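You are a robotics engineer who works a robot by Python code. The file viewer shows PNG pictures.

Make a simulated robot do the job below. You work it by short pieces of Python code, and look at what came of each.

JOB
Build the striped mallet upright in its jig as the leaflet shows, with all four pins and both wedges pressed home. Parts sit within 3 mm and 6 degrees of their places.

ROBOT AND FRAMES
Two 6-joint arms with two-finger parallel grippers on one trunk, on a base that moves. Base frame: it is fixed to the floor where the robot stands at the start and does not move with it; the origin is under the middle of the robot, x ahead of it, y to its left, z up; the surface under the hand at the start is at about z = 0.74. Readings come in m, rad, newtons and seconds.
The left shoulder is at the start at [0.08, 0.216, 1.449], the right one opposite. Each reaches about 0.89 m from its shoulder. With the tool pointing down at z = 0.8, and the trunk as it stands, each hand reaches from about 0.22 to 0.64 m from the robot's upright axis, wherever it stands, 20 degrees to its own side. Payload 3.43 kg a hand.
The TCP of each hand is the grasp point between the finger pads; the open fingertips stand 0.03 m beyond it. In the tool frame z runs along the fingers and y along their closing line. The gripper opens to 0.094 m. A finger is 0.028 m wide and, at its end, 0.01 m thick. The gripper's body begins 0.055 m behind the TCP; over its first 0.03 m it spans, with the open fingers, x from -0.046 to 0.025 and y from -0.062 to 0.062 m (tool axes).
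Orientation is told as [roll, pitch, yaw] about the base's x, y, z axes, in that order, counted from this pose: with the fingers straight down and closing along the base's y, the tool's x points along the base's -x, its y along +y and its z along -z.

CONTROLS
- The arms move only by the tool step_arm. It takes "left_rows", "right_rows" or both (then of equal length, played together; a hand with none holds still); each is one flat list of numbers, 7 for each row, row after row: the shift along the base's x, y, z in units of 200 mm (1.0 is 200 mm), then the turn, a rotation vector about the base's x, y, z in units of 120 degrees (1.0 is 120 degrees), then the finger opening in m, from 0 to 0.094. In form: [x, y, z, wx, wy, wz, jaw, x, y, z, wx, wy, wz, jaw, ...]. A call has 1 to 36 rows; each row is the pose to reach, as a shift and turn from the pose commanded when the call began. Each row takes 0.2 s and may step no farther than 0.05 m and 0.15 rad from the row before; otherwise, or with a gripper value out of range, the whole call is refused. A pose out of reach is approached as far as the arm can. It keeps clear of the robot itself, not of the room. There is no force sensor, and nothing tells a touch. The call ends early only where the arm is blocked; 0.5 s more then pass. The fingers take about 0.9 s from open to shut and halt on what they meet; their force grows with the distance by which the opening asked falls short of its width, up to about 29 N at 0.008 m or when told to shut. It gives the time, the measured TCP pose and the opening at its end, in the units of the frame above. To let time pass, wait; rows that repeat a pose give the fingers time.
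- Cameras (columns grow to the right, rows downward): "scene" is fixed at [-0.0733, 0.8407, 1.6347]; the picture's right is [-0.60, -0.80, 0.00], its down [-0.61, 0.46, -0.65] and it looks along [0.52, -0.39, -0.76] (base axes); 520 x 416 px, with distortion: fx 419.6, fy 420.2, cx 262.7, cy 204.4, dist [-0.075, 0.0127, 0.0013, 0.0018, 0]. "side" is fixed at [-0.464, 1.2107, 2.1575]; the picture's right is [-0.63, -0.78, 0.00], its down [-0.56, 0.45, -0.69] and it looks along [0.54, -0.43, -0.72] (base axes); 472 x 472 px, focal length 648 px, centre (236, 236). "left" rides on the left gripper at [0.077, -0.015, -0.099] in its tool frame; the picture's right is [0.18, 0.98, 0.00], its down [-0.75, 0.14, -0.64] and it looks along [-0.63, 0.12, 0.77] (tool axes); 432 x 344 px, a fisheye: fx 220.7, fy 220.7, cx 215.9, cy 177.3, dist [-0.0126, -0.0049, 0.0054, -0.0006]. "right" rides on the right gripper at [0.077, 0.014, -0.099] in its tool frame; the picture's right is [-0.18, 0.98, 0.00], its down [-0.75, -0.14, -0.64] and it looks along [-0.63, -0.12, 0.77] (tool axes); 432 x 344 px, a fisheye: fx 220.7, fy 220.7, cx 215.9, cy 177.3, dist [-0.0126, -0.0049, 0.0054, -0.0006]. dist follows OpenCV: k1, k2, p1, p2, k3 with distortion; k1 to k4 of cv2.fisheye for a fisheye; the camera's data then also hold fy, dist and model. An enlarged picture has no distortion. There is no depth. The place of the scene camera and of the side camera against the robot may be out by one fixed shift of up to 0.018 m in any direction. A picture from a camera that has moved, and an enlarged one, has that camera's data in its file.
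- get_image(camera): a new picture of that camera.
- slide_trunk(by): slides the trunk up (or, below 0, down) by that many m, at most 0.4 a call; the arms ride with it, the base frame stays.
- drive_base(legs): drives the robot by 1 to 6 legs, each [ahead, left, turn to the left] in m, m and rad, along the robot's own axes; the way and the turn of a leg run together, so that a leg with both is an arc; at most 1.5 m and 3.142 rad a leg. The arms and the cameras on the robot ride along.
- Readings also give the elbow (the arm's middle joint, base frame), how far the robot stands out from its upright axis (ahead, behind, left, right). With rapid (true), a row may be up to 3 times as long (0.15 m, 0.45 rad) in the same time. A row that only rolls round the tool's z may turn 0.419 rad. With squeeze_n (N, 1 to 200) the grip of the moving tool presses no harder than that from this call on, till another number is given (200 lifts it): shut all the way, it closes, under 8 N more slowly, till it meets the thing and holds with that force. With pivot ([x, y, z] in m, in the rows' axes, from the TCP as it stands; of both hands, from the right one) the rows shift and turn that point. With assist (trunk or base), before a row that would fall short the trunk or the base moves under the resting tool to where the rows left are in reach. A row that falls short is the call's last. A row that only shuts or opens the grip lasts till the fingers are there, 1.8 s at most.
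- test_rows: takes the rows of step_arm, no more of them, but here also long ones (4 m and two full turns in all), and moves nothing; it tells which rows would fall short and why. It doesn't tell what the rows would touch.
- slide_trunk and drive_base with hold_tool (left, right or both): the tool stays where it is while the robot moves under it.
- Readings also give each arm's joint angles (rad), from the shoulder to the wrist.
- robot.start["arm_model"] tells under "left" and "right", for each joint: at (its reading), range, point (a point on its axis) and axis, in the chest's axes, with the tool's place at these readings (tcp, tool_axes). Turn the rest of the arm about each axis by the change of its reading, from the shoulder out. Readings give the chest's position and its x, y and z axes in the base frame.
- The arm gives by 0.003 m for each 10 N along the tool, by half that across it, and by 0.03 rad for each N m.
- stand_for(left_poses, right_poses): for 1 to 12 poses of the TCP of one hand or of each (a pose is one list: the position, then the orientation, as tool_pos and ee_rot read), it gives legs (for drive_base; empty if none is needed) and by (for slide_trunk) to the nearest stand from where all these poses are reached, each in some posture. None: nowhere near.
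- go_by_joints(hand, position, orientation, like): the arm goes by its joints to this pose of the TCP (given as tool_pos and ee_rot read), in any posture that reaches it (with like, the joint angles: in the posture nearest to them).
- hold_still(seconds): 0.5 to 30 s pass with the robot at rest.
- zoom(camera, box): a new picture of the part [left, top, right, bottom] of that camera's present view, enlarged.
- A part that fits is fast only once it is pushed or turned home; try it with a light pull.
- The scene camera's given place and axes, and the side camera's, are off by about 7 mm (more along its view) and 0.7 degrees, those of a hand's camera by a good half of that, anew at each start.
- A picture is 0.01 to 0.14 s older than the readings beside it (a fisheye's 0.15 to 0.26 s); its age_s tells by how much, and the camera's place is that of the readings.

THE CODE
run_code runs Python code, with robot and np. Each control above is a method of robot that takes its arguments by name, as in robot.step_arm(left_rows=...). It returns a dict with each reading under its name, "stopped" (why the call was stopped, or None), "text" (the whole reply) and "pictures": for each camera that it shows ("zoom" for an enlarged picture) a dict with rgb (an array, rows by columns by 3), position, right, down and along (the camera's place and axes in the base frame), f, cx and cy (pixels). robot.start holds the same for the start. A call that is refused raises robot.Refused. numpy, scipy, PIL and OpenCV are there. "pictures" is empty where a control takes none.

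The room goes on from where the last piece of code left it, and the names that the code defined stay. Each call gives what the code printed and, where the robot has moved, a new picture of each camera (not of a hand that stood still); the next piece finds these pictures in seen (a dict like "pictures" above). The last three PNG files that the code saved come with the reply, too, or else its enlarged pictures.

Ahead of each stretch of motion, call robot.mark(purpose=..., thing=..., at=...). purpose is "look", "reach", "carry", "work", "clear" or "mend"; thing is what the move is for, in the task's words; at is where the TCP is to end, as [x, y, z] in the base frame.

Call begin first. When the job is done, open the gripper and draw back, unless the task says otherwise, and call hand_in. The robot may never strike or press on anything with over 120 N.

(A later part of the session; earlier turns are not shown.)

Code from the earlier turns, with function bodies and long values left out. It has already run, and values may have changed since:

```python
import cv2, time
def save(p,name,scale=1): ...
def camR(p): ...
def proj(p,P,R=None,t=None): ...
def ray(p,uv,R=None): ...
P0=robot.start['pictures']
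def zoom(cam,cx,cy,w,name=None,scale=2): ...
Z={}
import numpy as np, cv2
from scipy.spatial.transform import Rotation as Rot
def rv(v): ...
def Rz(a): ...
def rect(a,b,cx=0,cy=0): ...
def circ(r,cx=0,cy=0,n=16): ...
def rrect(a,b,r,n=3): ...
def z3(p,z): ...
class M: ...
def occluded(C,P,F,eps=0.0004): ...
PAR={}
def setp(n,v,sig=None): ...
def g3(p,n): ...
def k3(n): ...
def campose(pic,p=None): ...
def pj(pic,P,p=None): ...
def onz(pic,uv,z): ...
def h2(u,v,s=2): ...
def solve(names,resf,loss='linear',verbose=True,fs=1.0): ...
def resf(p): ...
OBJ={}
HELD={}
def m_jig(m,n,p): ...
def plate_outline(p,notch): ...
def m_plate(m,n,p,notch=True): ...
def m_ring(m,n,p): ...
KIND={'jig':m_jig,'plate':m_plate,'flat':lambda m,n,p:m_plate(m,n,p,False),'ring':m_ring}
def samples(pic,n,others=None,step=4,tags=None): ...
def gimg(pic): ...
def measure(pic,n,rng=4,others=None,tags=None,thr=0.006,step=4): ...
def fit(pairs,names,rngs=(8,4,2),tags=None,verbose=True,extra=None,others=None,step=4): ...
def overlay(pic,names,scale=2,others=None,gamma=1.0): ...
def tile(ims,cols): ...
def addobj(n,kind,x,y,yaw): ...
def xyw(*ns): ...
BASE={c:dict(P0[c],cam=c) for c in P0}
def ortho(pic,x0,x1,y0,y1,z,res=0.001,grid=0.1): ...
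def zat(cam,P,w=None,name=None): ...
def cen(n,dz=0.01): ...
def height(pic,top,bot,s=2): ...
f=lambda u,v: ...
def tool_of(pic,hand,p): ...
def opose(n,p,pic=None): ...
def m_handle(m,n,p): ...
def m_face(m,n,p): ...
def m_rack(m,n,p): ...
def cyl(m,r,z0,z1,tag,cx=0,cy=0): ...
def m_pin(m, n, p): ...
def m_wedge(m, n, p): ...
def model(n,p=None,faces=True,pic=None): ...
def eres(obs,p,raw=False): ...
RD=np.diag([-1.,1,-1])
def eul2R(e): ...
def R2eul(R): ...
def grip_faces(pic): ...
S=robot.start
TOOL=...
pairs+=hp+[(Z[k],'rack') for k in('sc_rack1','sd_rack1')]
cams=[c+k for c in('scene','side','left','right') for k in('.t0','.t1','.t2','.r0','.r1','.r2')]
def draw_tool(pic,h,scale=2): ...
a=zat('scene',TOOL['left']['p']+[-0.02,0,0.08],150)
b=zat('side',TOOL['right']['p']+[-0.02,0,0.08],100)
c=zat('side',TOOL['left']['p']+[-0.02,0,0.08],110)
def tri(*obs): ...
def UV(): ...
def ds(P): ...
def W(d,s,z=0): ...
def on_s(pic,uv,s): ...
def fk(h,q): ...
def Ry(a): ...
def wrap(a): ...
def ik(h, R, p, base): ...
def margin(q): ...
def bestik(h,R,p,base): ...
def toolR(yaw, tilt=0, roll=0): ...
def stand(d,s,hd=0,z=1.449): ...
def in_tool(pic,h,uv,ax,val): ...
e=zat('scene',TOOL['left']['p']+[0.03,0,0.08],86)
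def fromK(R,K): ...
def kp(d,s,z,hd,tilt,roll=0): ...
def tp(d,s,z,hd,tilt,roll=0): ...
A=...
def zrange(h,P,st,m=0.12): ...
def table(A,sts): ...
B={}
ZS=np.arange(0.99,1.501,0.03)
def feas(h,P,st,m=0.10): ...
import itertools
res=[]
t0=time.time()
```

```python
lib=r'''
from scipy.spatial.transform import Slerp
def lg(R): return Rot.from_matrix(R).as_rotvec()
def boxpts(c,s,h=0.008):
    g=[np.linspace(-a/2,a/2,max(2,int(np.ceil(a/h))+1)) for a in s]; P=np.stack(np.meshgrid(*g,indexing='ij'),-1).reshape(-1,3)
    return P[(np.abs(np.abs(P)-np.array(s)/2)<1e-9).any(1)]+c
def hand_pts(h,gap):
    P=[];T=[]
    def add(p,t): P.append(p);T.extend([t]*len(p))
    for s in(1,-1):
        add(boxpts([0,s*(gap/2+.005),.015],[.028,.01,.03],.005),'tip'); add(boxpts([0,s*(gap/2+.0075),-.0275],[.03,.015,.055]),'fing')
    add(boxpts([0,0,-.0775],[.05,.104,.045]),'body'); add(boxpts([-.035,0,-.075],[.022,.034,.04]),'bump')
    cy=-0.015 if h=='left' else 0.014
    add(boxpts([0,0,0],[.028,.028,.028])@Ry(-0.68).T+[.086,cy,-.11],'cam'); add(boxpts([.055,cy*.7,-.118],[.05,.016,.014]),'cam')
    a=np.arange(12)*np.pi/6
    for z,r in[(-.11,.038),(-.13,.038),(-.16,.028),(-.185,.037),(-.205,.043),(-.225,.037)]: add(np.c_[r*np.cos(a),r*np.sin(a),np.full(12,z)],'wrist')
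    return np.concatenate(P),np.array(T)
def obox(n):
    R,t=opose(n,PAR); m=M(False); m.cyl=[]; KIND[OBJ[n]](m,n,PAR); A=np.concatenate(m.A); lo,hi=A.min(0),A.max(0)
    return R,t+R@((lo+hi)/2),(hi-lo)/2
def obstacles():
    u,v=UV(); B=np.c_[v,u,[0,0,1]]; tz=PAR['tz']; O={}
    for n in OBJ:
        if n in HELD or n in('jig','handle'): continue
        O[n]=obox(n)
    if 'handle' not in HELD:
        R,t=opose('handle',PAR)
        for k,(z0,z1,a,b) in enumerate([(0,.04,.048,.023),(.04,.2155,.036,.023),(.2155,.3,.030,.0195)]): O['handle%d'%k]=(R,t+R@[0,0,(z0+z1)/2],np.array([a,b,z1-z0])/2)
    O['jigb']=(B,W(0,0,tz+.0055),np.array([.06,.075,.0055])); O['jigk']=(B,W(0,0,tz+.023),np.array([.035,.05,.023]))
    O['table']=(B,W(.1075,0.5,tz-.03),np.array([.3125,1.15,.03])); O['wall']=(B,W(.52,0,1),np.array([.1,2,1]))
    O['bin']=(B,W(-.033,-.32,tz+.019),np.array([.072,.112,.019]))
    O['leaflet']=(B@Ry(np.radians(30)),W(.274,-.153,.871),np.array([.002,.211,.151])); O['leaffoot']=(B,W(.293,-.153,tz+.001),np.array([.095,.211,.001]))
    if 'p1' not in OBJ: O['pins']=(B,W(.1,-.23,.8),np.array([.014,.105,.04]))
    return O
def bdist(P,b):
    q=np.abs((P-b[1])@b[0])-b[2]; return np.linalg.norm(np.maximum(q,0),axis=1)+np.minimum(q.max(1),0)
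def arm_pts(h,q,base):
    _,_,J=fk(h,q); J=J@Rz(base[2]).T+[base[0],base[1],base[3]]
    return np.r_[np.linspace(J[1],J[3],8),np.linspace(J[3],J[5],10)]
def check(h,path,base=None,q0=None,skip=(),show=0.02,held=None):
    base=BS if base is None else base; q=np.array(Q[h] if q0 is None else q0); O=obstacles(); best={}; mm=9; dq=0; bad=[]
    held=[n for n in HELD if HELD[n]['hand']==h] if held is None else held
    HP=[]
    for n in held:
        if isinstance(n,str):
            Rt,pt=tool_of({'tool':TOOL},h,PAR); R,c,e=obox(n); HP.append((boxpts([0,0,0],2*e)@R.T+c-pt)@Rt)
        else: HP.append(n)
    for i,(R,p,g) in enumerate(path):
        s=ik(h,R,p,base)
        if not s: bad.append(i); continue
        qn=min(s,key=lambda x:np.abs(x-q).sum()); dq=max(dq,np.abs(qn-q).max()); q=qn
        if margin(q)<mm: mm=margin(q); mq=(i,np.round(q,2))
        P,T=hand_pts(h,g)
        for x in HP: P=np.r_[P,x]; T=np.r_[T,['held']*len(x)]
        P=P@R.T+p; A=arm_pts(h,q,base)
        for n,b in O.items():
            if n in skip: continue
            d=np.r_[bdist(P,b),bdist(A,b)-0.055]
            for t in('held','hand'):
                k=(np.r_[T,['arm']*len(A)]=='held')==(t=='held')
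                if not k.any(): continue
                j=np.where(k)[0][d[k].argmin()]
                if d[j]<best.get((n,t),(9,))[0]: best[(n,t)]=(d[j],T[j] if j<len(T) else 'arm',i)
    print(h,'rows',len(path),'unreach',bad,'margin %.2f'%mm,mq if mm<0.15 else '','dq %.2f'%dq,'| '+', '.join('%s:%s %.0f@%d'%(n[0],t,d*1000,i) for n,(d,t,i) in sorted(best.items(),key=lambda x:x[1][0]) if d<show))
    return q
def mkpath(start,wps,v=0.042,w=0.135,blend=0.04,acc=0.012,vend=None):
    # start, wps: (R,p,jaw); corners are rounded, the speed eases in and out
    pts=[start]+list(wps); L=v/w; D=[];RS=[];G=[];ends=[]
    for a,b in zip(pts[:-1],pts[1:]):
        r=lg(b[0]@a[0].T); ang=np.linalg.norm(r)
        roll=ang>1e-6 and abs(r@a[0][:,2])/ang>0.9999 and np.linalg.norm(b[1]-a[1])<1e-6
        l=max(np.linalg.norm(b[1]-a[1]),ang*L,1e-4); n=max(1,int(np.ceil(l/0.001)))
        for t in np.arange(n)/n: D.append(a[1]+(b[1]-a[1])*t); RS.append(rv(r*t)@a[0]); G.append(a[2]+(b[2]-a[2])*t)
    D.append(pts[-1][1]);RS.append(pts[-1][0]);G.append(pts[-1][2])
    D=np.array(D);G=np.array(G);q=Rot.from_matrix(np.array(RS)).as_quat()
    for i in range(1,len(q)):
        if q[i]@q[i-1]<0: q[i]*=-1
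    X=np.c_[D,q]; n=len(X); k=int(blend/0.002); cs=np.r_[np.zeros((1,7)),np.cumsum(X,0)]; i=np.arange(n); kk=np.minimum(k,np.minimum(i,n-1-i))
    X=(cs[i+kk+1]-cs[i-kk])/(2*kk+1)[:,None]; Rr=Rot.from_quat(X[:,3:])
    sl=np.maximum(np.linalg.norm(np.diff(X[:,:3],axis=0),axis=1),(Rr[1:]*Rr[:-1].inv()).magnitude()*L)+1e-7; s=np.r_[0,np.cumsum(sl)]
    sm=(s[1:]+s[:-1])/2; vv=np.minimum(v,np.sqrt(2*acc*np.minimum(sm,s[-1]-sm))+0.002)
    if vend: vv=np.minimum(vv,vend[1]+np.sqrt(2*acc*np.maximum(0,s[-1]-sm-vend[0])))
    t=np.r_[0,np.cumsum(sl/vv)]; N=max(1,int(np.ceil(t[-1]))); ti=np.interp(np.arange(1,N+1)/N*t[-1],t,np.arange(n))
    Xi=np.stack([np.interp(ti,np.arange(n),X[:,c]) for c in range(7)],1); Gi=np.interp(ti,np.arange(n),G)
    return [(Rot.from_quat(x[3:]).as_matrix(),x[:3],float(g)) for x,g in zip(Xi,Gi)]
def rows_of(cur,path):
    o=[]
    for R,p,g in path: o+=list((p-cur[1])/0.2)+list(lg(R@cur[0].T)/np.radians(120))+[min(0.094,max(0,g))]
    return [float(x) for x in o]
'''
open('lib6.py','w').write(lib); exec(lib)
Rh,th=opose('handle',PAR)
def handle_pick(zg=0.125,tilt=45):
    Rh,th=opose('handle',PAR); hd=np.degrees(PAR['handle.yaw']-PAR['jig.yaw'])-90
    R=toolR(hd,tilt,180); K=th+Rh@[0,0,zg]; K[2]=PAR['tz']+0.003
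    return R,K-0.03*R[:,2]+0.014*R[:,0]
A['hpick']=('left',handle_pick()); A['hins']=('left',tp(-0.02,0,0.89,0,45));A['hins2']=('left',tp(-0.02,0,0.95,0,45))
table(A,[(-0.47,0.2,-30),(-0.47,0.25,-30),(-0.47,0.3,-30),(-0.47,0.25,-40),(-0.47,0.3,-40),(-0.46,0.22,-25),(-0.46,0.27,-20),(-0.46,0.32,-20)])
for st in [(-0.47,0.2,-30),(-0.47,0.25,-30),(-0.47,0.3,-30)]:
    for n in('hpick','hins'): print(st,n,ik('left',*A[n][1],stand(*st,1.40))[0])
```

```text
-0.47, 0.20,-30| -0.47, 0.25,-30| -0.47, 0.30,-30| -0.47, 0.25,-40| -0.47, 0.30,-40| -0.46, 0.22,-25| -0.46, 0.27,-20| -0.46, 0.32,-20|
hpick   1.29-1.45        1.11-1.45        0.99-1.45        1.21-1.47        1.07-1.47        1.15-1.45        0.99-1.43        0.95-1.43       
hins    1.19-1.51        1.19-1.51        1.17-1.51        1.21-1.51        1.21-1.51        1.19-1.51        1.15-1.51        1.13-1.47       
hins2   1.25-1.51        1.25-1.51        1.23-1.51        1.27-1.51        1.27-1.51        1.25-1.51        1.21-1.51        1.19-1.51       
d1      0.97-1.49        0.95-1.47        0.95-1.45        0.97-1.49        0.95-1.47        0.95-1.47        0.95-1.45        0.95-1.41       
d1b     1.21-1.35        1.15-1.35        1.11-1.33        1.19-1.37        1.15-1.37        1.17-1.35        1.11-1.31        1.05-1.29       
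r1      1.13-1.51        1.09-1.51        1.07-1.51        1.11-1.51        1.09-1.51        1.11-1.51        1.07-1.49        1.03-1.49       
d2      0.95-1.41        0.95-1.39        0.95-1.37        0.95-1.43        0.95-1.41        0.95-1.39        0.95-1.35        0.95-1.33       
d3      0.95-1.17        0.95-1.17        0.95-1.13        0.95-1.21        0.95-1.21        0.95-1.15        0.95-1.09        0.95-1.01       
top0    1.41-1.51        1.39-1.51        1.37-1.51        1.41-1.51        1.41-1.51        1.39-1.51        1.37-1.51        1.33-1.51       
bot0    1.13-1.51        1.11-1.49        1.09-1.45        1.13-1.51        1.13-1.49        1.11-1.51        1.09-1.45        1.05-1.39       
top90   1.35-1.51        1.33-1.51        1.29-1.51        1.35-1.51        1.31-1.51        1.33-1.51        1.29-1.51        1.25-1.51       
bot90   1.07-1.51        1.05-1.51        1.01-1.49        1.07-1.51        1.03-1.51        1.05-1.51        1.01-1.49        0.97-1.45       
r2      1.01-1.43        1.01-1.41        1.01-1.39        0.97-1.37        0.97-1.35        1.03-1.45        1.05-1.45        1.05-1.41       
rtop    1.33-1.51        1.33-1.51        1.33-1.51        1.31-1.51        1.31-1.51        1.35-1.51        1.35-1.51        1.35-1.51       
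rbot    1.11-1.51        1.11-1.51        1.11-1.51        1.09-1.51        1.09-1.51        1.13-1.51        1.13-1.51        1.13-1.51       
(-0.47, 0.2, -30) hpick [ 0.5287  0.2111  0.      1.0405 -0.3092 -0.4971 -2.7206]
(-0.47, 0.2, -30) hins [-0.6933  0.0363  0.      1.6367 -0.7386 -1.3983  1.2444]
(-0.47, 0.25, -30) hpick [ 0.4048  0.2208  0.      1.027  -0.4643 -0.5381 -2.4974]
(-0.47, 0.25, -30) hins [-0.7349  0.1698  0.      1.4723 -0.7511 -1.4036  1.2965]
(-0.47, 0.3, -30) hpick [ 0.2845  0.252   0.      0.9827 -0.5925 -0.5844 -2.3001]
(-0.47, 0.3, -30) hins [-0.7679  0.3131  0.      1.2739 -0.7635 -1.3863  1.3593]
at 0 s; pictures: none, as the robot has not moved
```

```python
lib=r'''
LOG=[]; VID=[0]
def fkw(h,r):
    R,p,_=fk(h,r[h+'_joint angles']); C=np.array(r['chest axes']).T; return C@R,C@p+np.array(r['chest position'])
def update(r,moved=('left','right'),reset=()):
    global BS,LAST
    LAST=r; LOG.append({k:v for k,v in r.items() if k not in('pictures','text')})
    b=r['robot x, y, heading']; c=r['chest position']; BS=np.array([c[0],c[1],b[2],c[2]]); VID[0]+=1
    for h in('left','right'):
        Q[h]=np.array(r[h+'_joint angles']); TOOL[h]=dict(TOOL[h],gap=r[h+'_finger_gap'])
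        Rr,pr=eul2R(r[h+'_ee_rot']),np.array(r[h+'_tool_pos']); Rf,pf=fkw(h,r)
        if h in reset: CMD[h]=(rv(lg(Rf@Rr.T)/2)@Rr,(pr+pf)/2,CMD[h][2])
        if h in moved:
            v=h+str(VID[0]); TOOL[h]=dict(R=CMD[h][0],p=CMD[h][1],view=v,gap=r[h+'_finger_gap'])
            for i in range(3): setp(v+'.t%d'%i,0,0.001); setp(v+'.r%d'%i,0,0.003)
            print(h,'read-cmd',np.round((pr-CMD[h][1])*1000,1),np.round(lg(Rr@CMD[h][0].T)*1000,1),'fk-cmd',np.round((pf-CMD[h][1])*1000,1),np.round(lg(Rf@CMD[h][0].T)*1000,1),'gap %.4f'%r[h+'_finger_gap'])
    print('t',r['time'],'stopped',r['stopped'],'base',np.round(ds(BS[:2]),3),'hd %.1f'%np.degrees(BS[2]-PAR['jig.yaw']+np.pi/2),'trunk %.4f'%BS[3])
def drive_to(st,hold=None):
    D=Rz(BS[2]).T@np.r_[st[:2]-BS[:2],0]; th=wrap(st[2]-BS[2])
    V=np.eye(2) if abs(th)<1e-4 else np.array([[np.sin(th),np.cos(th)-1],[1-np.cos(th),np.sin(th)]])/th
    a=np.linalg.solve(V,D[:2]); kw={'hold_tool':hold} if hold else {}
    return robot.drive_base(legs=[[float(a[0]),float(a[1]),float(th)]],**kw)
def mark(purpose,thing,at): robot.mark(purpose=purpose,thing=thing,at=[round(float(x),4) for x in at])
'''
open('lib7.py','w').write(lib); exec(lib)
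Q={};CMD={h:(TOOL[h]['R'],TOOL[h]['p'],0.094) for h in TOOL}
T0=dict(TOOL); update(robot.start,reset=('left','right'))
stA=stand(-0.46,0.25,-32,1.40)
mark('reach','handle',handle_pick()[1])
r=drive_to(stA); print(r['text']); update(r,reset=('left','right'))
r=robot.slide_trunk(by=float(1.40-BS[3])); print(r['text']); update(r,reset=('left','right'))
```

```text
left read-cmd [ 0.8 -0.1 -0.2] [-0.4 -0.   0.7] fk-cmd [-0.8  0.1  0.2] [ 0.4  0.  -0.7] gap 0.0939
right read-cmd [ 1.3 -0.3 -0.5] [-1.  -0.6  0.5] fk-cmd [-1.3  0.3  0.5] [ 1.   0.6 -0.5] gap 0.0939
t 0.0 stopped None base [-0.547 -0.197] hd -16.1 trunk 1.4485
time: 3.8
left_tool_pos: [0.235, 0.6329, 0.9978]
left_ee_rot: [0.005, 0.001, -0.275]
left_finger_gap: 0.0939
left_joint angles: [0.15, -0.604, 0.0, 2.524, -0.002, -1.92, -0.152]
left_elbow: [-0.0761, 0.6759, 1.1282]
right_tool_pos: [0.4837, 0.3586, 1.0509]
right_ee_rot: [0.003, -0.001, -0.275]
right_finger_gap: 0.0939
right_joint angles: [-0.517, 0.527, 0.0, 1.484, 0.0, -2.009, 0.517]
right_elbow: [0.1895, 0.2885, 1.1546]
trunk travel left (down, up): [-0.78, 0.06]
robot x, y, heading: [-0.0376, 0.4643, -0.277]
stands out: [0.583, 0.368, 0.363, 0.371]
chest position: [-0.0373, 0.4638, 1.4489]
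chest axes: [[0.9622, -0.2723, -0.0004], [0.2723, 0.9622, 0.0013], [0.0, -0.0013, 1.0]]
left read-cmd [ 1.1 -0.2 -0.6] [1.  0.1 1.1] fk-cmd [-1.1  0.2  0.6] [-1.  -0.1 -1.1] gap 0.0939
right read-cmd [ 0.1 -0.1 -0.1] [0.4 0.2 0.4] fk-cmd [-0.1  0.1  0.1] [-0.4 -0.2 -0.4] gap 0.0939
t 3.8 stopped None base [-0.454  0.258] hd -31.9 trunk 1.4489
time: 5.0
left_tool_pos: [0.2334, 0.634, 0.9491]
left_ee_rot: [0.003, 0.001, -0.275]
left_finger_gap: 0.0939
left_joint angles: [0.15, -0.604, 0.0, 2.524, -0.002, -1.92, -0.15]
left_elbow: [-0.0749, 0.6747, 1.0816]
right_tool_pos: [0.4842, 0.3599, 1.0018]
right_ee_rot: [0.001, -0.001, -0.275]
right_finger_gap: 0.0939
right_joint angles: [-0.517, 0.527, 0.0, 1.484, 0.0, -2.009, 0.517]
right_elbow: [0.1909, 0.2887, 1.1046]
trunk travel left (down, up): [-0.731, 0.109]
robot x, y, heading: [-0.0376, 0.4646, -0.277]
stands out: [0.583, 0.368, 0.363, 0.371]
chest position: [-0.0367, 0.4653, 1.4]
chest axes: [[0.9623, -0.2721, 0.0], [0.2721, 0.9623, 0.0002], [-0.0001, -0.0002, 1.0]]
left read-cmd [-0.1 -0.2 -0.4] [0.6 0.4 0. ] fk-cmd [0.1 0.2 0.4] [-0.6 -0.4 -0. ] gap 0.0939
right read-cmd [-0.  -0.  -0.3] [-0.   0.5  0.3] fk-cmd [0.  0.  0.3] [ 0.  -0.5 -0.3] gap 0.0939
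t 5.0 stopped None base [-0.453  0.26 ] hd -31.9 trunk 1.4000
at 5 s; pictures: scene, right, left, side
```

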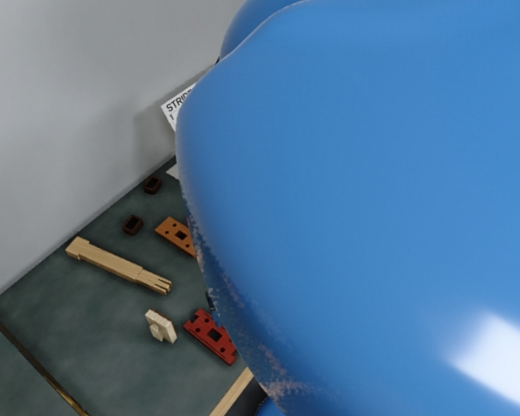

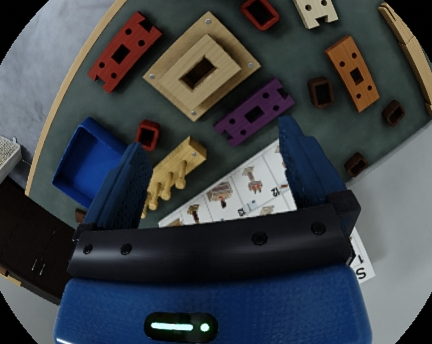

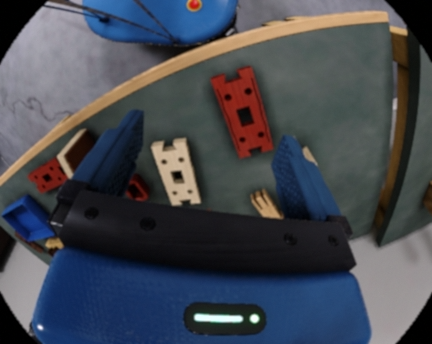

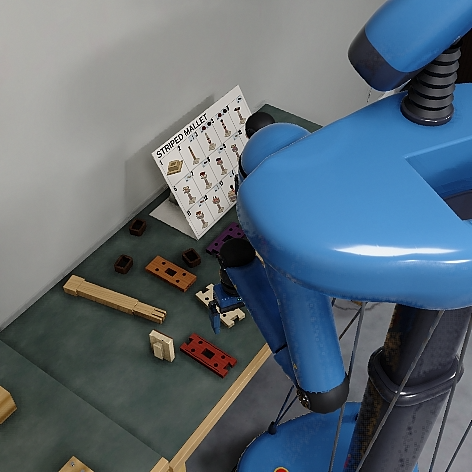

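```python
lib=r'''
def camtag(z,cam):
    z['cam']=cam; z['tool']={h:dict(TOOL[h]) for h in TOOL}
    if cam in TOOL:
        T=TOOL[cam]; z['_R']=T['R']@MOUNT[cam][0]; z['_t']=T['p']+T['R']@MOUNT[cam][1]; z['view']=T['view']; z['_p']=T['p']
    return z
def campose(pic,p=None):
    p=PAR if p is None else p
    if '_R' not in pic: pic['_R']=camR(pic)
    c=pic['cam']; R=pic['_R']
    if c in('scene','side'): return R@rv(g3(p,c+'.r')), pic['position']+g3(p,c+'.t')
    v=pic['view']; Rv=rv(g3(p,v+'.r'))
    return Rv@R@rv(g3(p,c+'.r')), pic['_p']+Rv@(pic['_t']-pic['_p']+R@g3(p,c+'.t'))+g3(p,v+'.t')
def look(cam):
    BASE[cam]=camtag(robot.get_image(camera=cam)['pictures'][cam],cam); return BASE[cam]
def zat(cam,P,w=None,name=None):
    b=camtag(dict(BASE[cam]),cam); uv=pj(b,np.array(P,float))
    w=w or {'scene':86,'side':78}.get(cam,72)
    return camtag(zoom(cam,uv[0],uv[1],w,name),cam)
def zobj(cam,n,pad=1.15,wmax=200):
    b=camtag(dict(BASE[cam]),cam); uv=pj(b,model(n,faces=False).A); lo,hi=uv.min(0),uv.max(0); c=(lo+hi)/2
    w=float(np.clip((hi-lo).max()*pad*(1.25 if cam=='scene' else 1),{'scene':86,'side':78}.get(cam,72),wmax))
    return camtag(zoom(cam,c[0],c[1],w),cam)
def vp(v): return k3(v+'.t')+k3(v+'.r')
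def cen(n,dz=0.01): return opose(n,PAR)[1]+[0,0,dz]
'''
open('lib8.py','w').write(lib); exec(lib)
MOUNT={}
for h in('left','right'):
    sg=-1 if h=='left' else 1
    pics=[P0[h],seen[h]]; Ts=[T0[h],TOOL[h]]
    for p_,T in zip(pics,Ts): print(h,T['R'].T@(p_['position']-T['p']),lg(T['R'].T@camR(p_)))
    MOUNT[h]=(Rot.from_matrix([T['R'].T@camR(p_) for p_,T in zip(pics,Ts)]).mean().as_matrix(),np.array([0.077,sg*0.0145,-0.099]))
# put the start views on the same footing
st0={}
for h in('left','right'):
    Rr,pr=eul2R(S[h+'_ee_rot']),np.array(S[h+'_tool_pos']); Rf,pf,_=fk(h,S[h+'_joint angles']); pf=pf+[0,0,1.449]
    st0[h]=dict(R=rv(lg(Rf@Rr.T)*0.7)@Rr,p=0.25*pr+0.75*pf,view=h+'0',gap=0.0939)
    for i in range(3): setp(h+'0.t%d'%i,0,0.0006); setp(h+'0.r%d'%i,0,0.001)
keep=dict(TOOL); TOOL.update(st0)
for z in Z.values(): camtag(z,z['cam'])
TOOL.update(keep)
for h in('left','right'):
    for i in range(3): setp(TOOL[h]['view']+'.t%d'%i,0,0.0007); setp(TOOL[h]['view']+'.r%d'%i,0,0.001)
new=[(zobj('right',n),n) for n in('jig','red','purple','orange')]+[(zobj('left',n),n) for n in('crack','cream1','red')]
fit(new[:4],vp(TOOL['right']['view']),rngs=(14,8,4,2),step=6)
fit(new[4:],vp(TOOL['left']['view']),rngs=(14,8,4,2),step=6)
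save(tile([overlay(z,[n],1) for z,n in new],4),'z1.png')
```

```text
left [ 0.0758 -0.0142 -0.101 ] [-0.5817 -0.4813  1.3262]
left [ 0.0769 -0.0142 -0.1002] [-0.5821 -0.4836  1.3253]
right [ 0.0788  0.0154 -0.0994] [-0.5055 -0.6079  1.6772]
right [ 0.0774  0.0144 -0.0972] [-0.5069 -0.6099  1.6747]
right3.t0=1.43(0.11) right3.t1=0.47(0.08) right3.t2=-0.00(0.04) right3.r0=-0.97(0.28) right3.r1=2.40(0.41) right3.r2=0.21(0.11)
right/jig 375/381 med 0.22; right/red 310/332 med 0.14; right/purple 379/380 med 0.21; right/orange 256/257 med 0.11
left3.t0=2.41(0.09) left3.t1=0.61(0.06) left3.t2=1.63(0.11) left3.r0=-2.26(0.25) left3.r1=0.45(0.49) left3.r2=-0.35(0.13)
left/crack 356/363 med 0.28; left/cream1 431/434 med 0.31; left/red 102/102 med 0.38
at 5 s; pictures: z1.png
```

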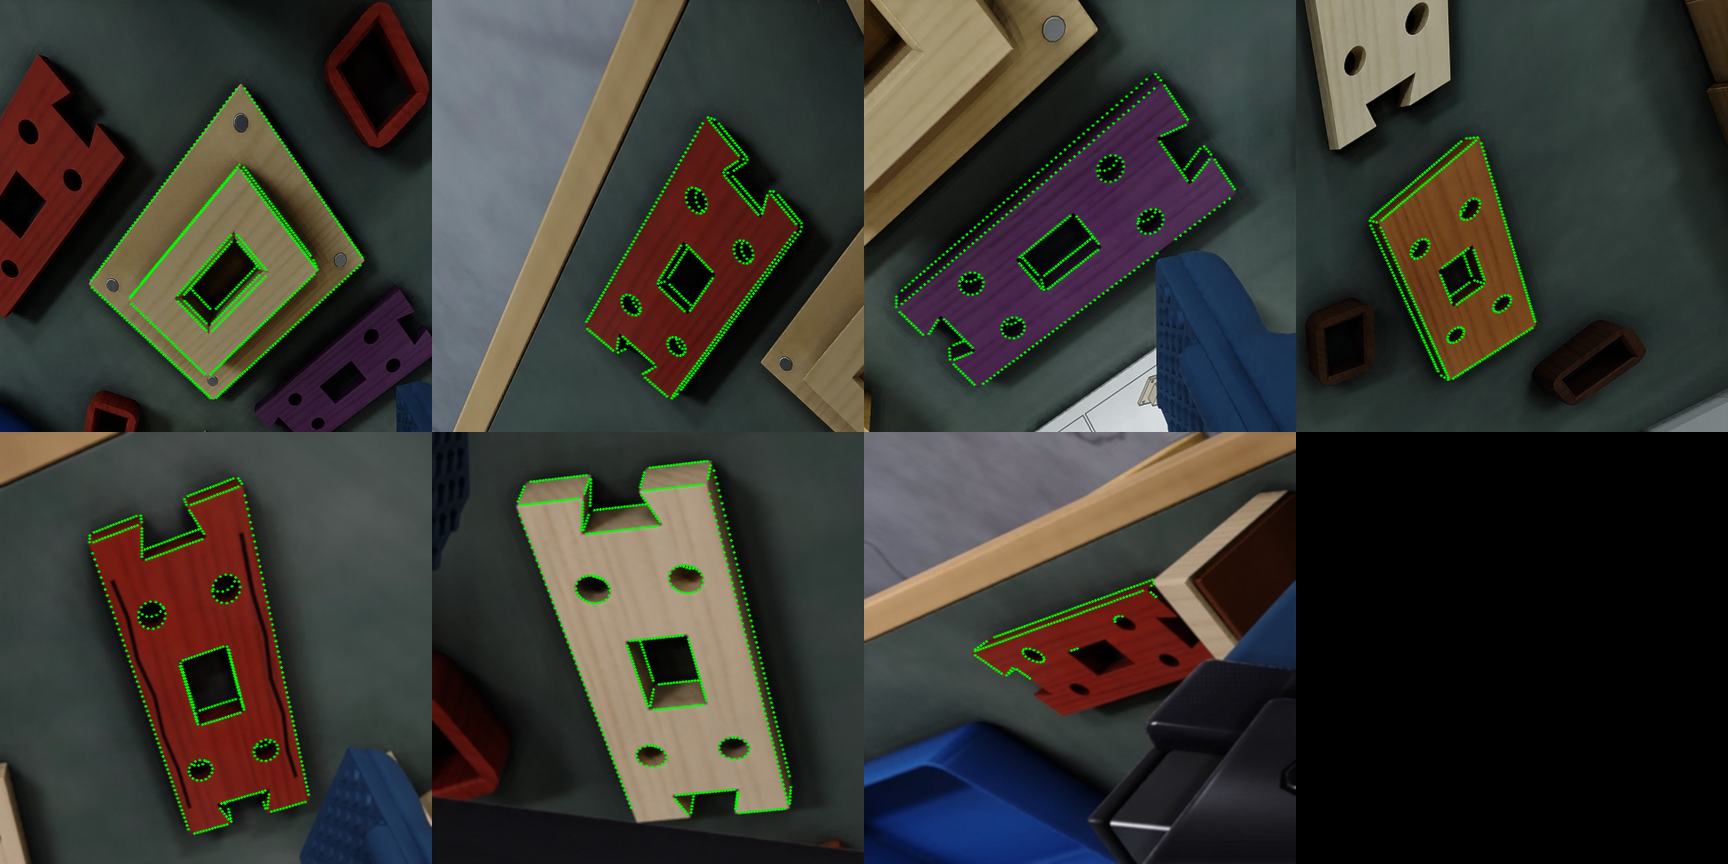

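```python
lib=r'''
def up(P,dz,g=None): return (P[0],P[1]+[0,0,dz],P[2] if g is None else g)
def jaw(P,g): return (P[0],P[1],g)
def pad(a,b):
    n=max(len(a),len(b)); return a+[a[-1]]*(n-len(a)),b+[b[-1]]*(n-len(b))
def test(**paths):
    if len(paths)==2: paths['left'],paths['right']=pad(paths['left'],paths['right'])
    r=robot.test_rows(**{h+'_rows':rows_of(CMD[h],p[:36]) for h,p in paths.items()}); print(r['text'])
def go(squeeze=None,quiet=False,**paths):
    if len(paths)==2: paths['left'],paths['right']=pad(paths['left'],paths['right'])
    n=len(next(iter(paths.values()))); k=0
    while k<n:
        m=min(36,n-k); kw={h+'_rows':rows_of(CMD[h],p[k:k+m]) for h,p in paths.items()}
        if squeeze: kw['squeeze_n']=squeeze
        r=robot.step_arm(**kw); k+=m
        for h,p in paths.items(): CMD[h]=p[k-1]
        if r['stopped']: print(r['text']); break
    update(r,moved=tuple(paths)); return r
'''
open('lib9.py','w').write(lib); exec(lib)
CAL=pairs+new
HPK=jaw(handle_pick(),0.062)
pre=up(HPK,0.06)
for sg in(1,-1):
    mid=(toolR(-10,22,sg*90),(CMD['left'][1]+pre[1])/2+[0,0,0.0],0.08)
    pl_=mkpath(CMD['left'],[mid,pre]); print(check('left',pl_))
RW=jaw(kp(-0.05,-0.19,0.88,40,42),0.094)
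pr_=mkpath(CMD['right'],[RW]); print(check('right',pr_,show=0.05))
```

```text
left rows 22 unreach [] margin 0.05 (0, array([ 0.16, -0.59,  0.  ,  2.51, -0.01, -1.91, -0.19])) dq 0.16 | 
[ 0.423   0.0925  0.      1.393  -0.3549 -0.7627 -2.63  ]
left rows 32 unreach [] margin -0.13 (27, array([ 0.46, -0.02,  0.  ,  1.57, -0.17, -0.83,  3.13])) dq 6.10 | 
[ 0.423   0.0925  0.      1.393  -0.3549 -0.7627 -2.63  ]
right rows 14 unreach [] margin 0.01 (0, array([-0.51,  0.51,  0.  ,  1.5 ,  0.  , -1.99,  0.48])) dq 0.19 | 
[ 0.2003  0.3053  0.      1.3763  0.7271 -1.5768 -1.4115]
at 5 s; pictures: none, as the robot has not moved
```

```python
mid=(toolR(-10,22,90),(CMD['left'][1]+pre[1])/2,0.08)
pl_=mkpath(CMD['left'],[mid,pre])
test(left=pl_,right=pr_)
mark('reach','handle',HPK[1])
r=go(left=pl_,right=pr_); print(r['text'])
```

```text
every row is in reach
left read-cmd [-0.5  0.3 -1.2] [-1.3  5.4 -4.4] fk-cmd [-0.1  0.8 -0.3] [-2.4  5.2 -1.7] gap 0.0619
right read-cmd [ 1.4  0.2 -1.5] [ 0.4 -1.2  1.6] fk-cmd [ 0.8 -0.3 -1.1] [-2.1 -1.7 -0.4] gap 0.0939
t 10.3 stopped None base [-0.453  0.26 ] hd -31.9 trunk 1.4000
time: 10.3
left_tool_pos: [0.6056, 0.7755, 0.8327]
left_ee_rot: [-0.002, 0.78, -2.655]
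left_finger_gap: 0.0619
left_joint angles: [0.424, 0.094, 0.0, 1.393, -0.347, -0.768, -2.639]
left_elbow: [0.169, 0.6606, 1.0423]
right_tool_pos: [0.471, 0.1371, 0.9102]
right_ee_rot: [-0.001, -0.734, 0.981]
right_finger_gap: 0.0939
right_joint angles: [0.202, 0.305, 0.0, 1.374, 0.726, -1.573, -1.415]
right_elbow: [0.1088, 0.1707, 1.0657]
left joints allow a turn about the tool's z of: [0.349, -5.585]
right joints allow a turn about the tool's z of: [4.363, -1.571]
trunk travel left (down, up): [-0.731, 0.109]
robot x, y, heading: [-0.0376, 0.4646, -0.277]
stands out: [0.641, 0.368, 0.525, 0.371]
chest position: [-0.0364, 0.4655, 1.4]
chest axes: [[0.9623, -0.2721, -0.0002], [0.2721, 0.9623, 0.0], [0.0002, 0.0, 1.0]]
at 10 s; pictures: scene, right, left, side
```

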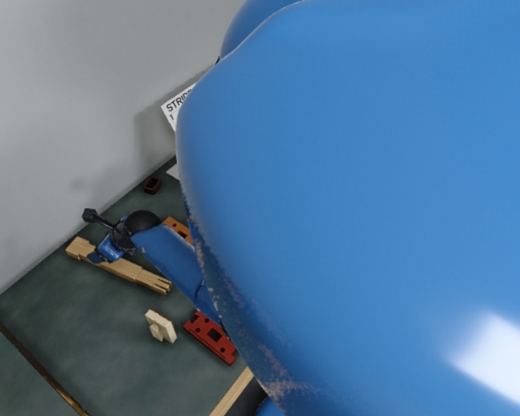

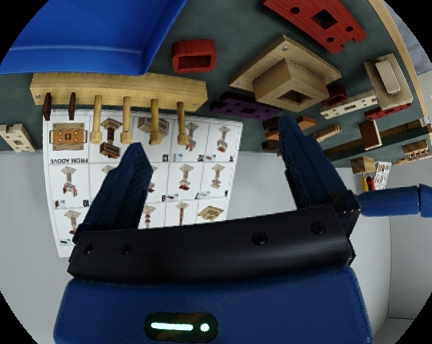

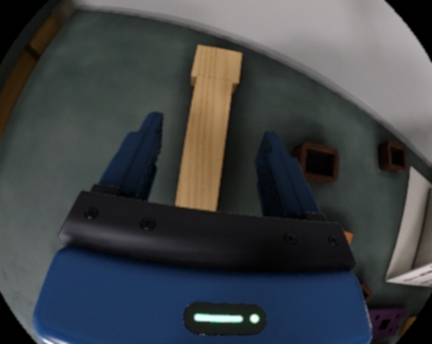

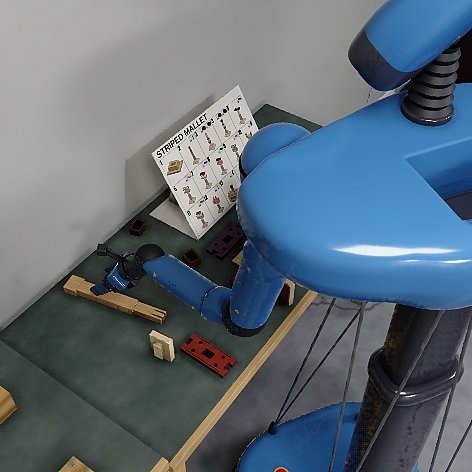

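```python
lib=r'''
STAND=[]
def fkc(h,q):
    sg=1 if h=='left' else -1
    R1=Rz(sg*q[0]); R2=R1@Ry(-q[1]); R4=R2@Ry(-q[3]); R=R4@Rz(sg*q[4])@Ry(-q[5])@Rz(sg*q[6])@RD
    return R,np.array([0.0798,sg*0.2156,0])+R2@[.037,0,-.3622]+R4@[-.037,0,-.3175]+0.205*R[:,2]
def chest(r):
    xy=np.mean([[x['chest position'][:2],x['robot x, y, heading'][:2]] for x in STAND],(0,1))
    hd=np.mean([np.arctan2(x['chest axes'][0][1],x['chest axes'][0][0]) for x in STAND]+[x['robot x, y, heading'][2] for x in STAND])
    return np.array([xy[0],xy[1],hd,1.509-r['trunk travel left (down, up)'][1]])
def est(h,r):
    b=chest(r); R,p=fkc(h,r[h+'_joint angles']); R=Rz(b[2])@R; p=Rz(b[2])@p+[b[0],b[1],b[3]]
    Rr,pr=eul2R(r[h+'_ee_rot']),np.array(r[h+'_tool_pos'])
    return rv(0.25*lg(Rr@R.T))@R,p+0.3*(pr-p),pr-p
def update(r,moved=('left','right'),reset=(),newstand=False):
    global BS,LAST
    LAST=r; LOG.append({k:v for k,v in r.items() if k not in('pictures','text')})
    if newstand: STAND.clear()
    STAND.append(LOG[-1]); BS=chest(r); VID[0]+=1
    for h in('left','right'):
        Q[h]=np.array(r[h+'_joint angles']); TOOL[h]=dict(TOOL[h],gap=r[h+'_finger_gap'])
        R,p,e=est(h,r)
        if h in reset: CMD[h]=(R,p,CMD[h][2])
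        if h in moved:
            v=h+str(VID[0]); TOOL[h]=dict(R=R,p=p,view=v,gap=r[h+'_finger_gap'])
            for i in range(3): setp(v+'.t%d'%i,0,0.0006); setp(v+'.r%d'%i,0,0.001)
            print(h,'est-cmd',np.round((p-CMD[h][1])*1000,1),np.round(lg(R@CMD[h][0].T)*1000,1),'read-fk',np.round(e*1000,1),'gap %.4f'%r[h+'_finger_gap'])
    print('t',r['time'],'stopped',r['stopped'],'base',np.round(ds(BS[:2]),3),'hd %.1f'%np.degrees(BS[2]-PAR['jig.yaw']+np.pi/2),'trunk %.4f'%BS[3])
'''
open('lib10.py','w').write(lib); exec(lib)
print(LAST['chest axes'],LAST['robot x, y, heading'])
STAND[:]=LOG[1:3]
update(LAST)
print([(x['chest position'],x['robot x, y, heading']) for x in STAND],BS)
```

```text
[[0.9623, -0.2721, -0.0002], [0.2721, 0.9623, 0.0], [0.0002, 0.0, 1.0]] [-0.0376, 0.4646, -0.277]
left est-cmd [-0.6 -0.2 -0.5] [-2.2  5.3 -2.8] read-fk [ 0.1  0.8 -0.9] gap 0.0619
right est-cmd [ 0.2 -0.9 -1.1] [-1.5 -1.6 -0.4] read-fk [ 1.6  1.6 -0.5] gap 0.0939
t 10.3 stopped None base [-0.454  0.259] hd -31.9 trunk 1.4000
[([-0.0373, 0.4638, 1.4489], [-0.0376, 0.4643, -0.277]), ([-0.0367, 0.4653, 1.4], [-0.0376, 0.4646, -0.277]), ([-0.0364, 0.4655, 1.4], [-0.0376, 0.4646, -0.277])] [-0.0372  0.4647 -0.2763  1.4   ]
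at 10 s; pictures: none, as the robot has not moved
```

```python
def chest(r):
    A_=[];b_=[]; h0=np.mean([np.arctan2(x['chest axes'][0][1],x['chest axes'][0][0]) for x in STAND])
    for x in STAND:
        for i in(0,1): A_.append(np.eye(3)[i]/.0007); b_.append(x['chest position'][i]/.0007)
        A_.append(np.eye(3)[2]/.0008); b_.append((np.arctan2(x['chest axes'][0][1],x['chest axes'][0][0])-h0)/.0008)
        for h in('left','right'):
            R,p=fkc(h,x[h+'_joint angles']); p=Rz(h0)@p; e=np.array(x[h+'_tool_pos'])-p
            A_+=[np.array([1,0,-p[1]])/.001,np.array([0,1,p[0]])/.001]; b_+=[e[0]/.001,e[1]/.001]
    s=np.linalg.lstsq(np.array(A_),np.array(b_),rcond=None)[0]
    return np.array([s[0],s[1],h0+s[2],1.509-r['trunk travel left (down, up)'][1]])
STAND[:]=LOG[1:3]; update(LAST); print(BS)
# re-tag the last stand's first views
keep=dict(TOOL)
for h in TOOL:
    R,p,_=est(h,LOG[2]); TOOL[h]=dict(R=R,p=p,view=h+'3',gap=0.0939)
for z,n in new: camtag(z,z['cam'])
TOOL.update(keep)
zh=zat('left',opose('handle',PAR)[1]+opose('handle',PAR)[0]@[0,0.0115,0.07],170)
new2=[(zh,'handle'),(zobj('left','d2'),'d2'),(zobj('left','d3'),'d3')]+[(zobj('right',n),n) for n in('jig','red','r2','rack')]
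fit(new2[:3],vp(TOOL['left']['view']),rngs=(14,8,4,2),step=6)
fit(new2[3:],vp(TOOL['right']['view']),rngs=(14,8,4,2),step=6)
CAL=pairs+new+new2+[(Z[c+n],n) for n in('d2','d3','r2') for c in('sc_','sd_')]
def views(prs): return sorted({z['view'] for z,n in prs if 'view' in z})
def bundle(prs,extra=[],step=10,rngs=(2.5,)):
    ns=sorted({n for z,n in prs})
    names=cams+['tz']+xyw(*ns)+[k for v in views(prs) for k in vp(v)]+extra
    obs=fit(prs,names,rngs=rngs,step=step,verbose=False)
    for c_ in('scene','side','left','right'): print(c_,np.round(g3(PAR,c_+'.t')*1000,2),np.round(g3(PAR,c_+'.r')*1000,2))
    for v in views(prs): print(v,np.round(g3(PAR,v+'.t')*1000,2),np.round(g3(PAR,v+'.r')*1000,2))
    print('tz',PAR['tz'],'jig',PAR['jig.x'],PAR['jig.y'],PAR['jig.yaw'],{k:round(PAR[k]*1000,2) for k in extra})
    print([round(float(np.median(np.abs(r_))),2) for r_ in eres(obs,PAR,True)])
t0=time.time(); bundle(CAL,rngs=(3,2.5)); print(time.time()-t0)
save(tile([overlay(z,[n],1) for z,n in new2],4),'z1.png')
```

```text
left est-cmd [-0.4  0.2 -0.5] [-2.2  5.3 -2.2] read-fk [-0.3  0.1 -0.9] gap 0.0619
right est-cmd [ 0.8 -0.5 -1.1] [-1.5 -1.6  0.1] read-fk [ 0.8  1.1 -0.5] gap 0.0939
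t 10.3 stopped None base [-0.453  0.259] hd -31.9 trunk 1.4000
[-0.0366  0.4648 -0.2756  1.4   ]
left6.t0=0.38(0.07) left6.t1=-5.35(0.06) left6.t2=0.07(0.09) left6.r0=-1.12(0.46) left6.r1=0.21(0.65) left6.r2=-0.75(0.28)
left/handle 155/158 med 0.20; left/d2 155/181 med 0.59; left/d3 128/131 med 0.44
right6.t0=-3.00(0.08) right6.t1=-1.18(0.06) right6.t2=-1.03(0.05) right6.r0=-2.66(0.33) right6.r1=1.45(0.36) right6.r2=-0.53(0.26)
right/jig 293/293 med 0.26; right/red 334/342 med 0.19; right/r2 209/227 med 0.87; right/rack 115/122 med 0.29
scene [  1.02 -13.35  15.16] [1.95 9.66 1.61]
side [ -5.69 -14.71   3.72] [-0.37 -2.3  -4.5 ]
left [ 1.37  2.97 -0.29] [-2.69  6.38 -5.55]
right [ 4.82 -1.17 -1.64] [-3.41 -7.28  5.05]
left0 [ 0.08 -0.27 -0.23] [0.87 0.17 0.41]
left3 [0.17 0.55 0.37] [-1.28  0.05 -0.25]
left6 [-0.06  0.07  0.04] [-0.24 -0.24 -0.24]
right0 [-0.28 -0.23 -0.35] [-0.26 -1.27  0.09]
right3 [0.61 0.1  0.46] [-0.74  0.23  0.4 ]
right6 [-0.29  0.01 -0.09] [-0.31  1.63  0.03]
tz 0.7409668918459991 jig 0.4699705527434714 0.343602832433687 1.8528738075806483 {}
[0.16, 0.1, 0.18, 0.18, 0.13, 0.11, 0.15, 0.18, 0.1, 0.14, 0.17, 0.13, 0.21, 0.21, 0.11, 0.11, 0.08, 0.08, 0.11, 0.35, 0.1, 0.16, 0.12, 0.15, 0.14, 0.12, 0.7, 0.6, 0.45, 0.39, 0.26, 0.21, 0.22, 0.16, 0.2, 0.09, 0.28, 0.26, 0.32, 0.18, 0.56, 0.36, 0.21, 0.2, 0.9, 0.38, 0.4, 0.26, 0.34, 0.24, 0.31, 0.44]
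45.7040433883667
at 10 s; pictures: z1.png
```

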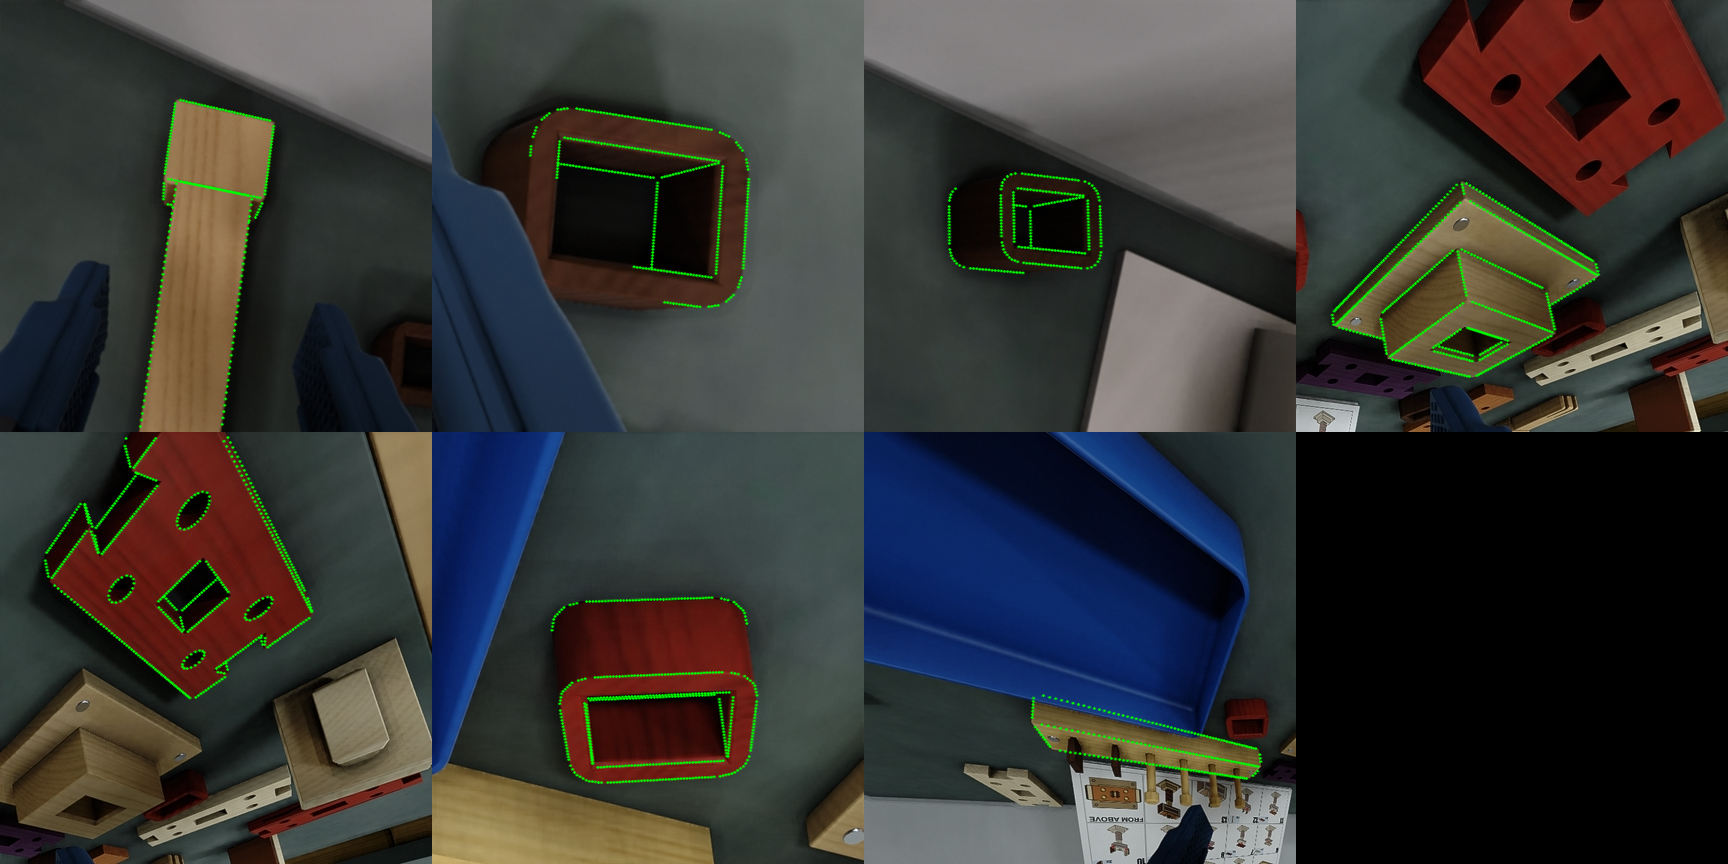

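```python
def bright(z,g=0.55): return (255*(z['rgb']/255.)**g).astype(np.uint8)
def draw_lines(im,pic,A,B,scale,col=(0,255,0)):
    for a,b in zip(pj(pic,A),pj(pic,B)):
        cv2.line(im,tuple(np.round(((a+.5)*scale-.5)*16).astype(int).tolist()),tuple(np.round(((b+.5)*scale-.5)*16).astype(int).tolist()),col,1,cv2.LINE_AA,4)
def fingers_img(h):
    ims=[]
    for s in(-1,1):
        T=TOOL[h]; z=zat(h,T['p']+T['R']@[0,s*T['gap']/2,0.015],72); R,t=tool_of(z,h,PAR); m=M(False); g=T['gap']/2
        m.loop(z3(rect(0.028,0.01,0,s*(g+0.005)),0.03),'f'); m.loop(np.array([[.014,s*g,.03],[-.014,s*g,.03],[-.014,s*g,0],[.014,s*g,0]]),'p'); m.done(R,t)
        im=cv2.resize(bright(z),None,fx=2,fy=2,interpolation=cv2.INTER_CUBIC); draw_lines(im,z,m.A,m.B,2); ims.append(im)
    return ims
save(tile(fingers_img('left')+fingers_img('right'),2),'z1.png',0.8)
save(tile([bright(new2[1][0]),bright(new2[5][0]),bright(zobj('right','f1'),0.9)],3),'z2.png',1.5)
```

```text
at 10 s; pictures: z1.png, z2.png
```

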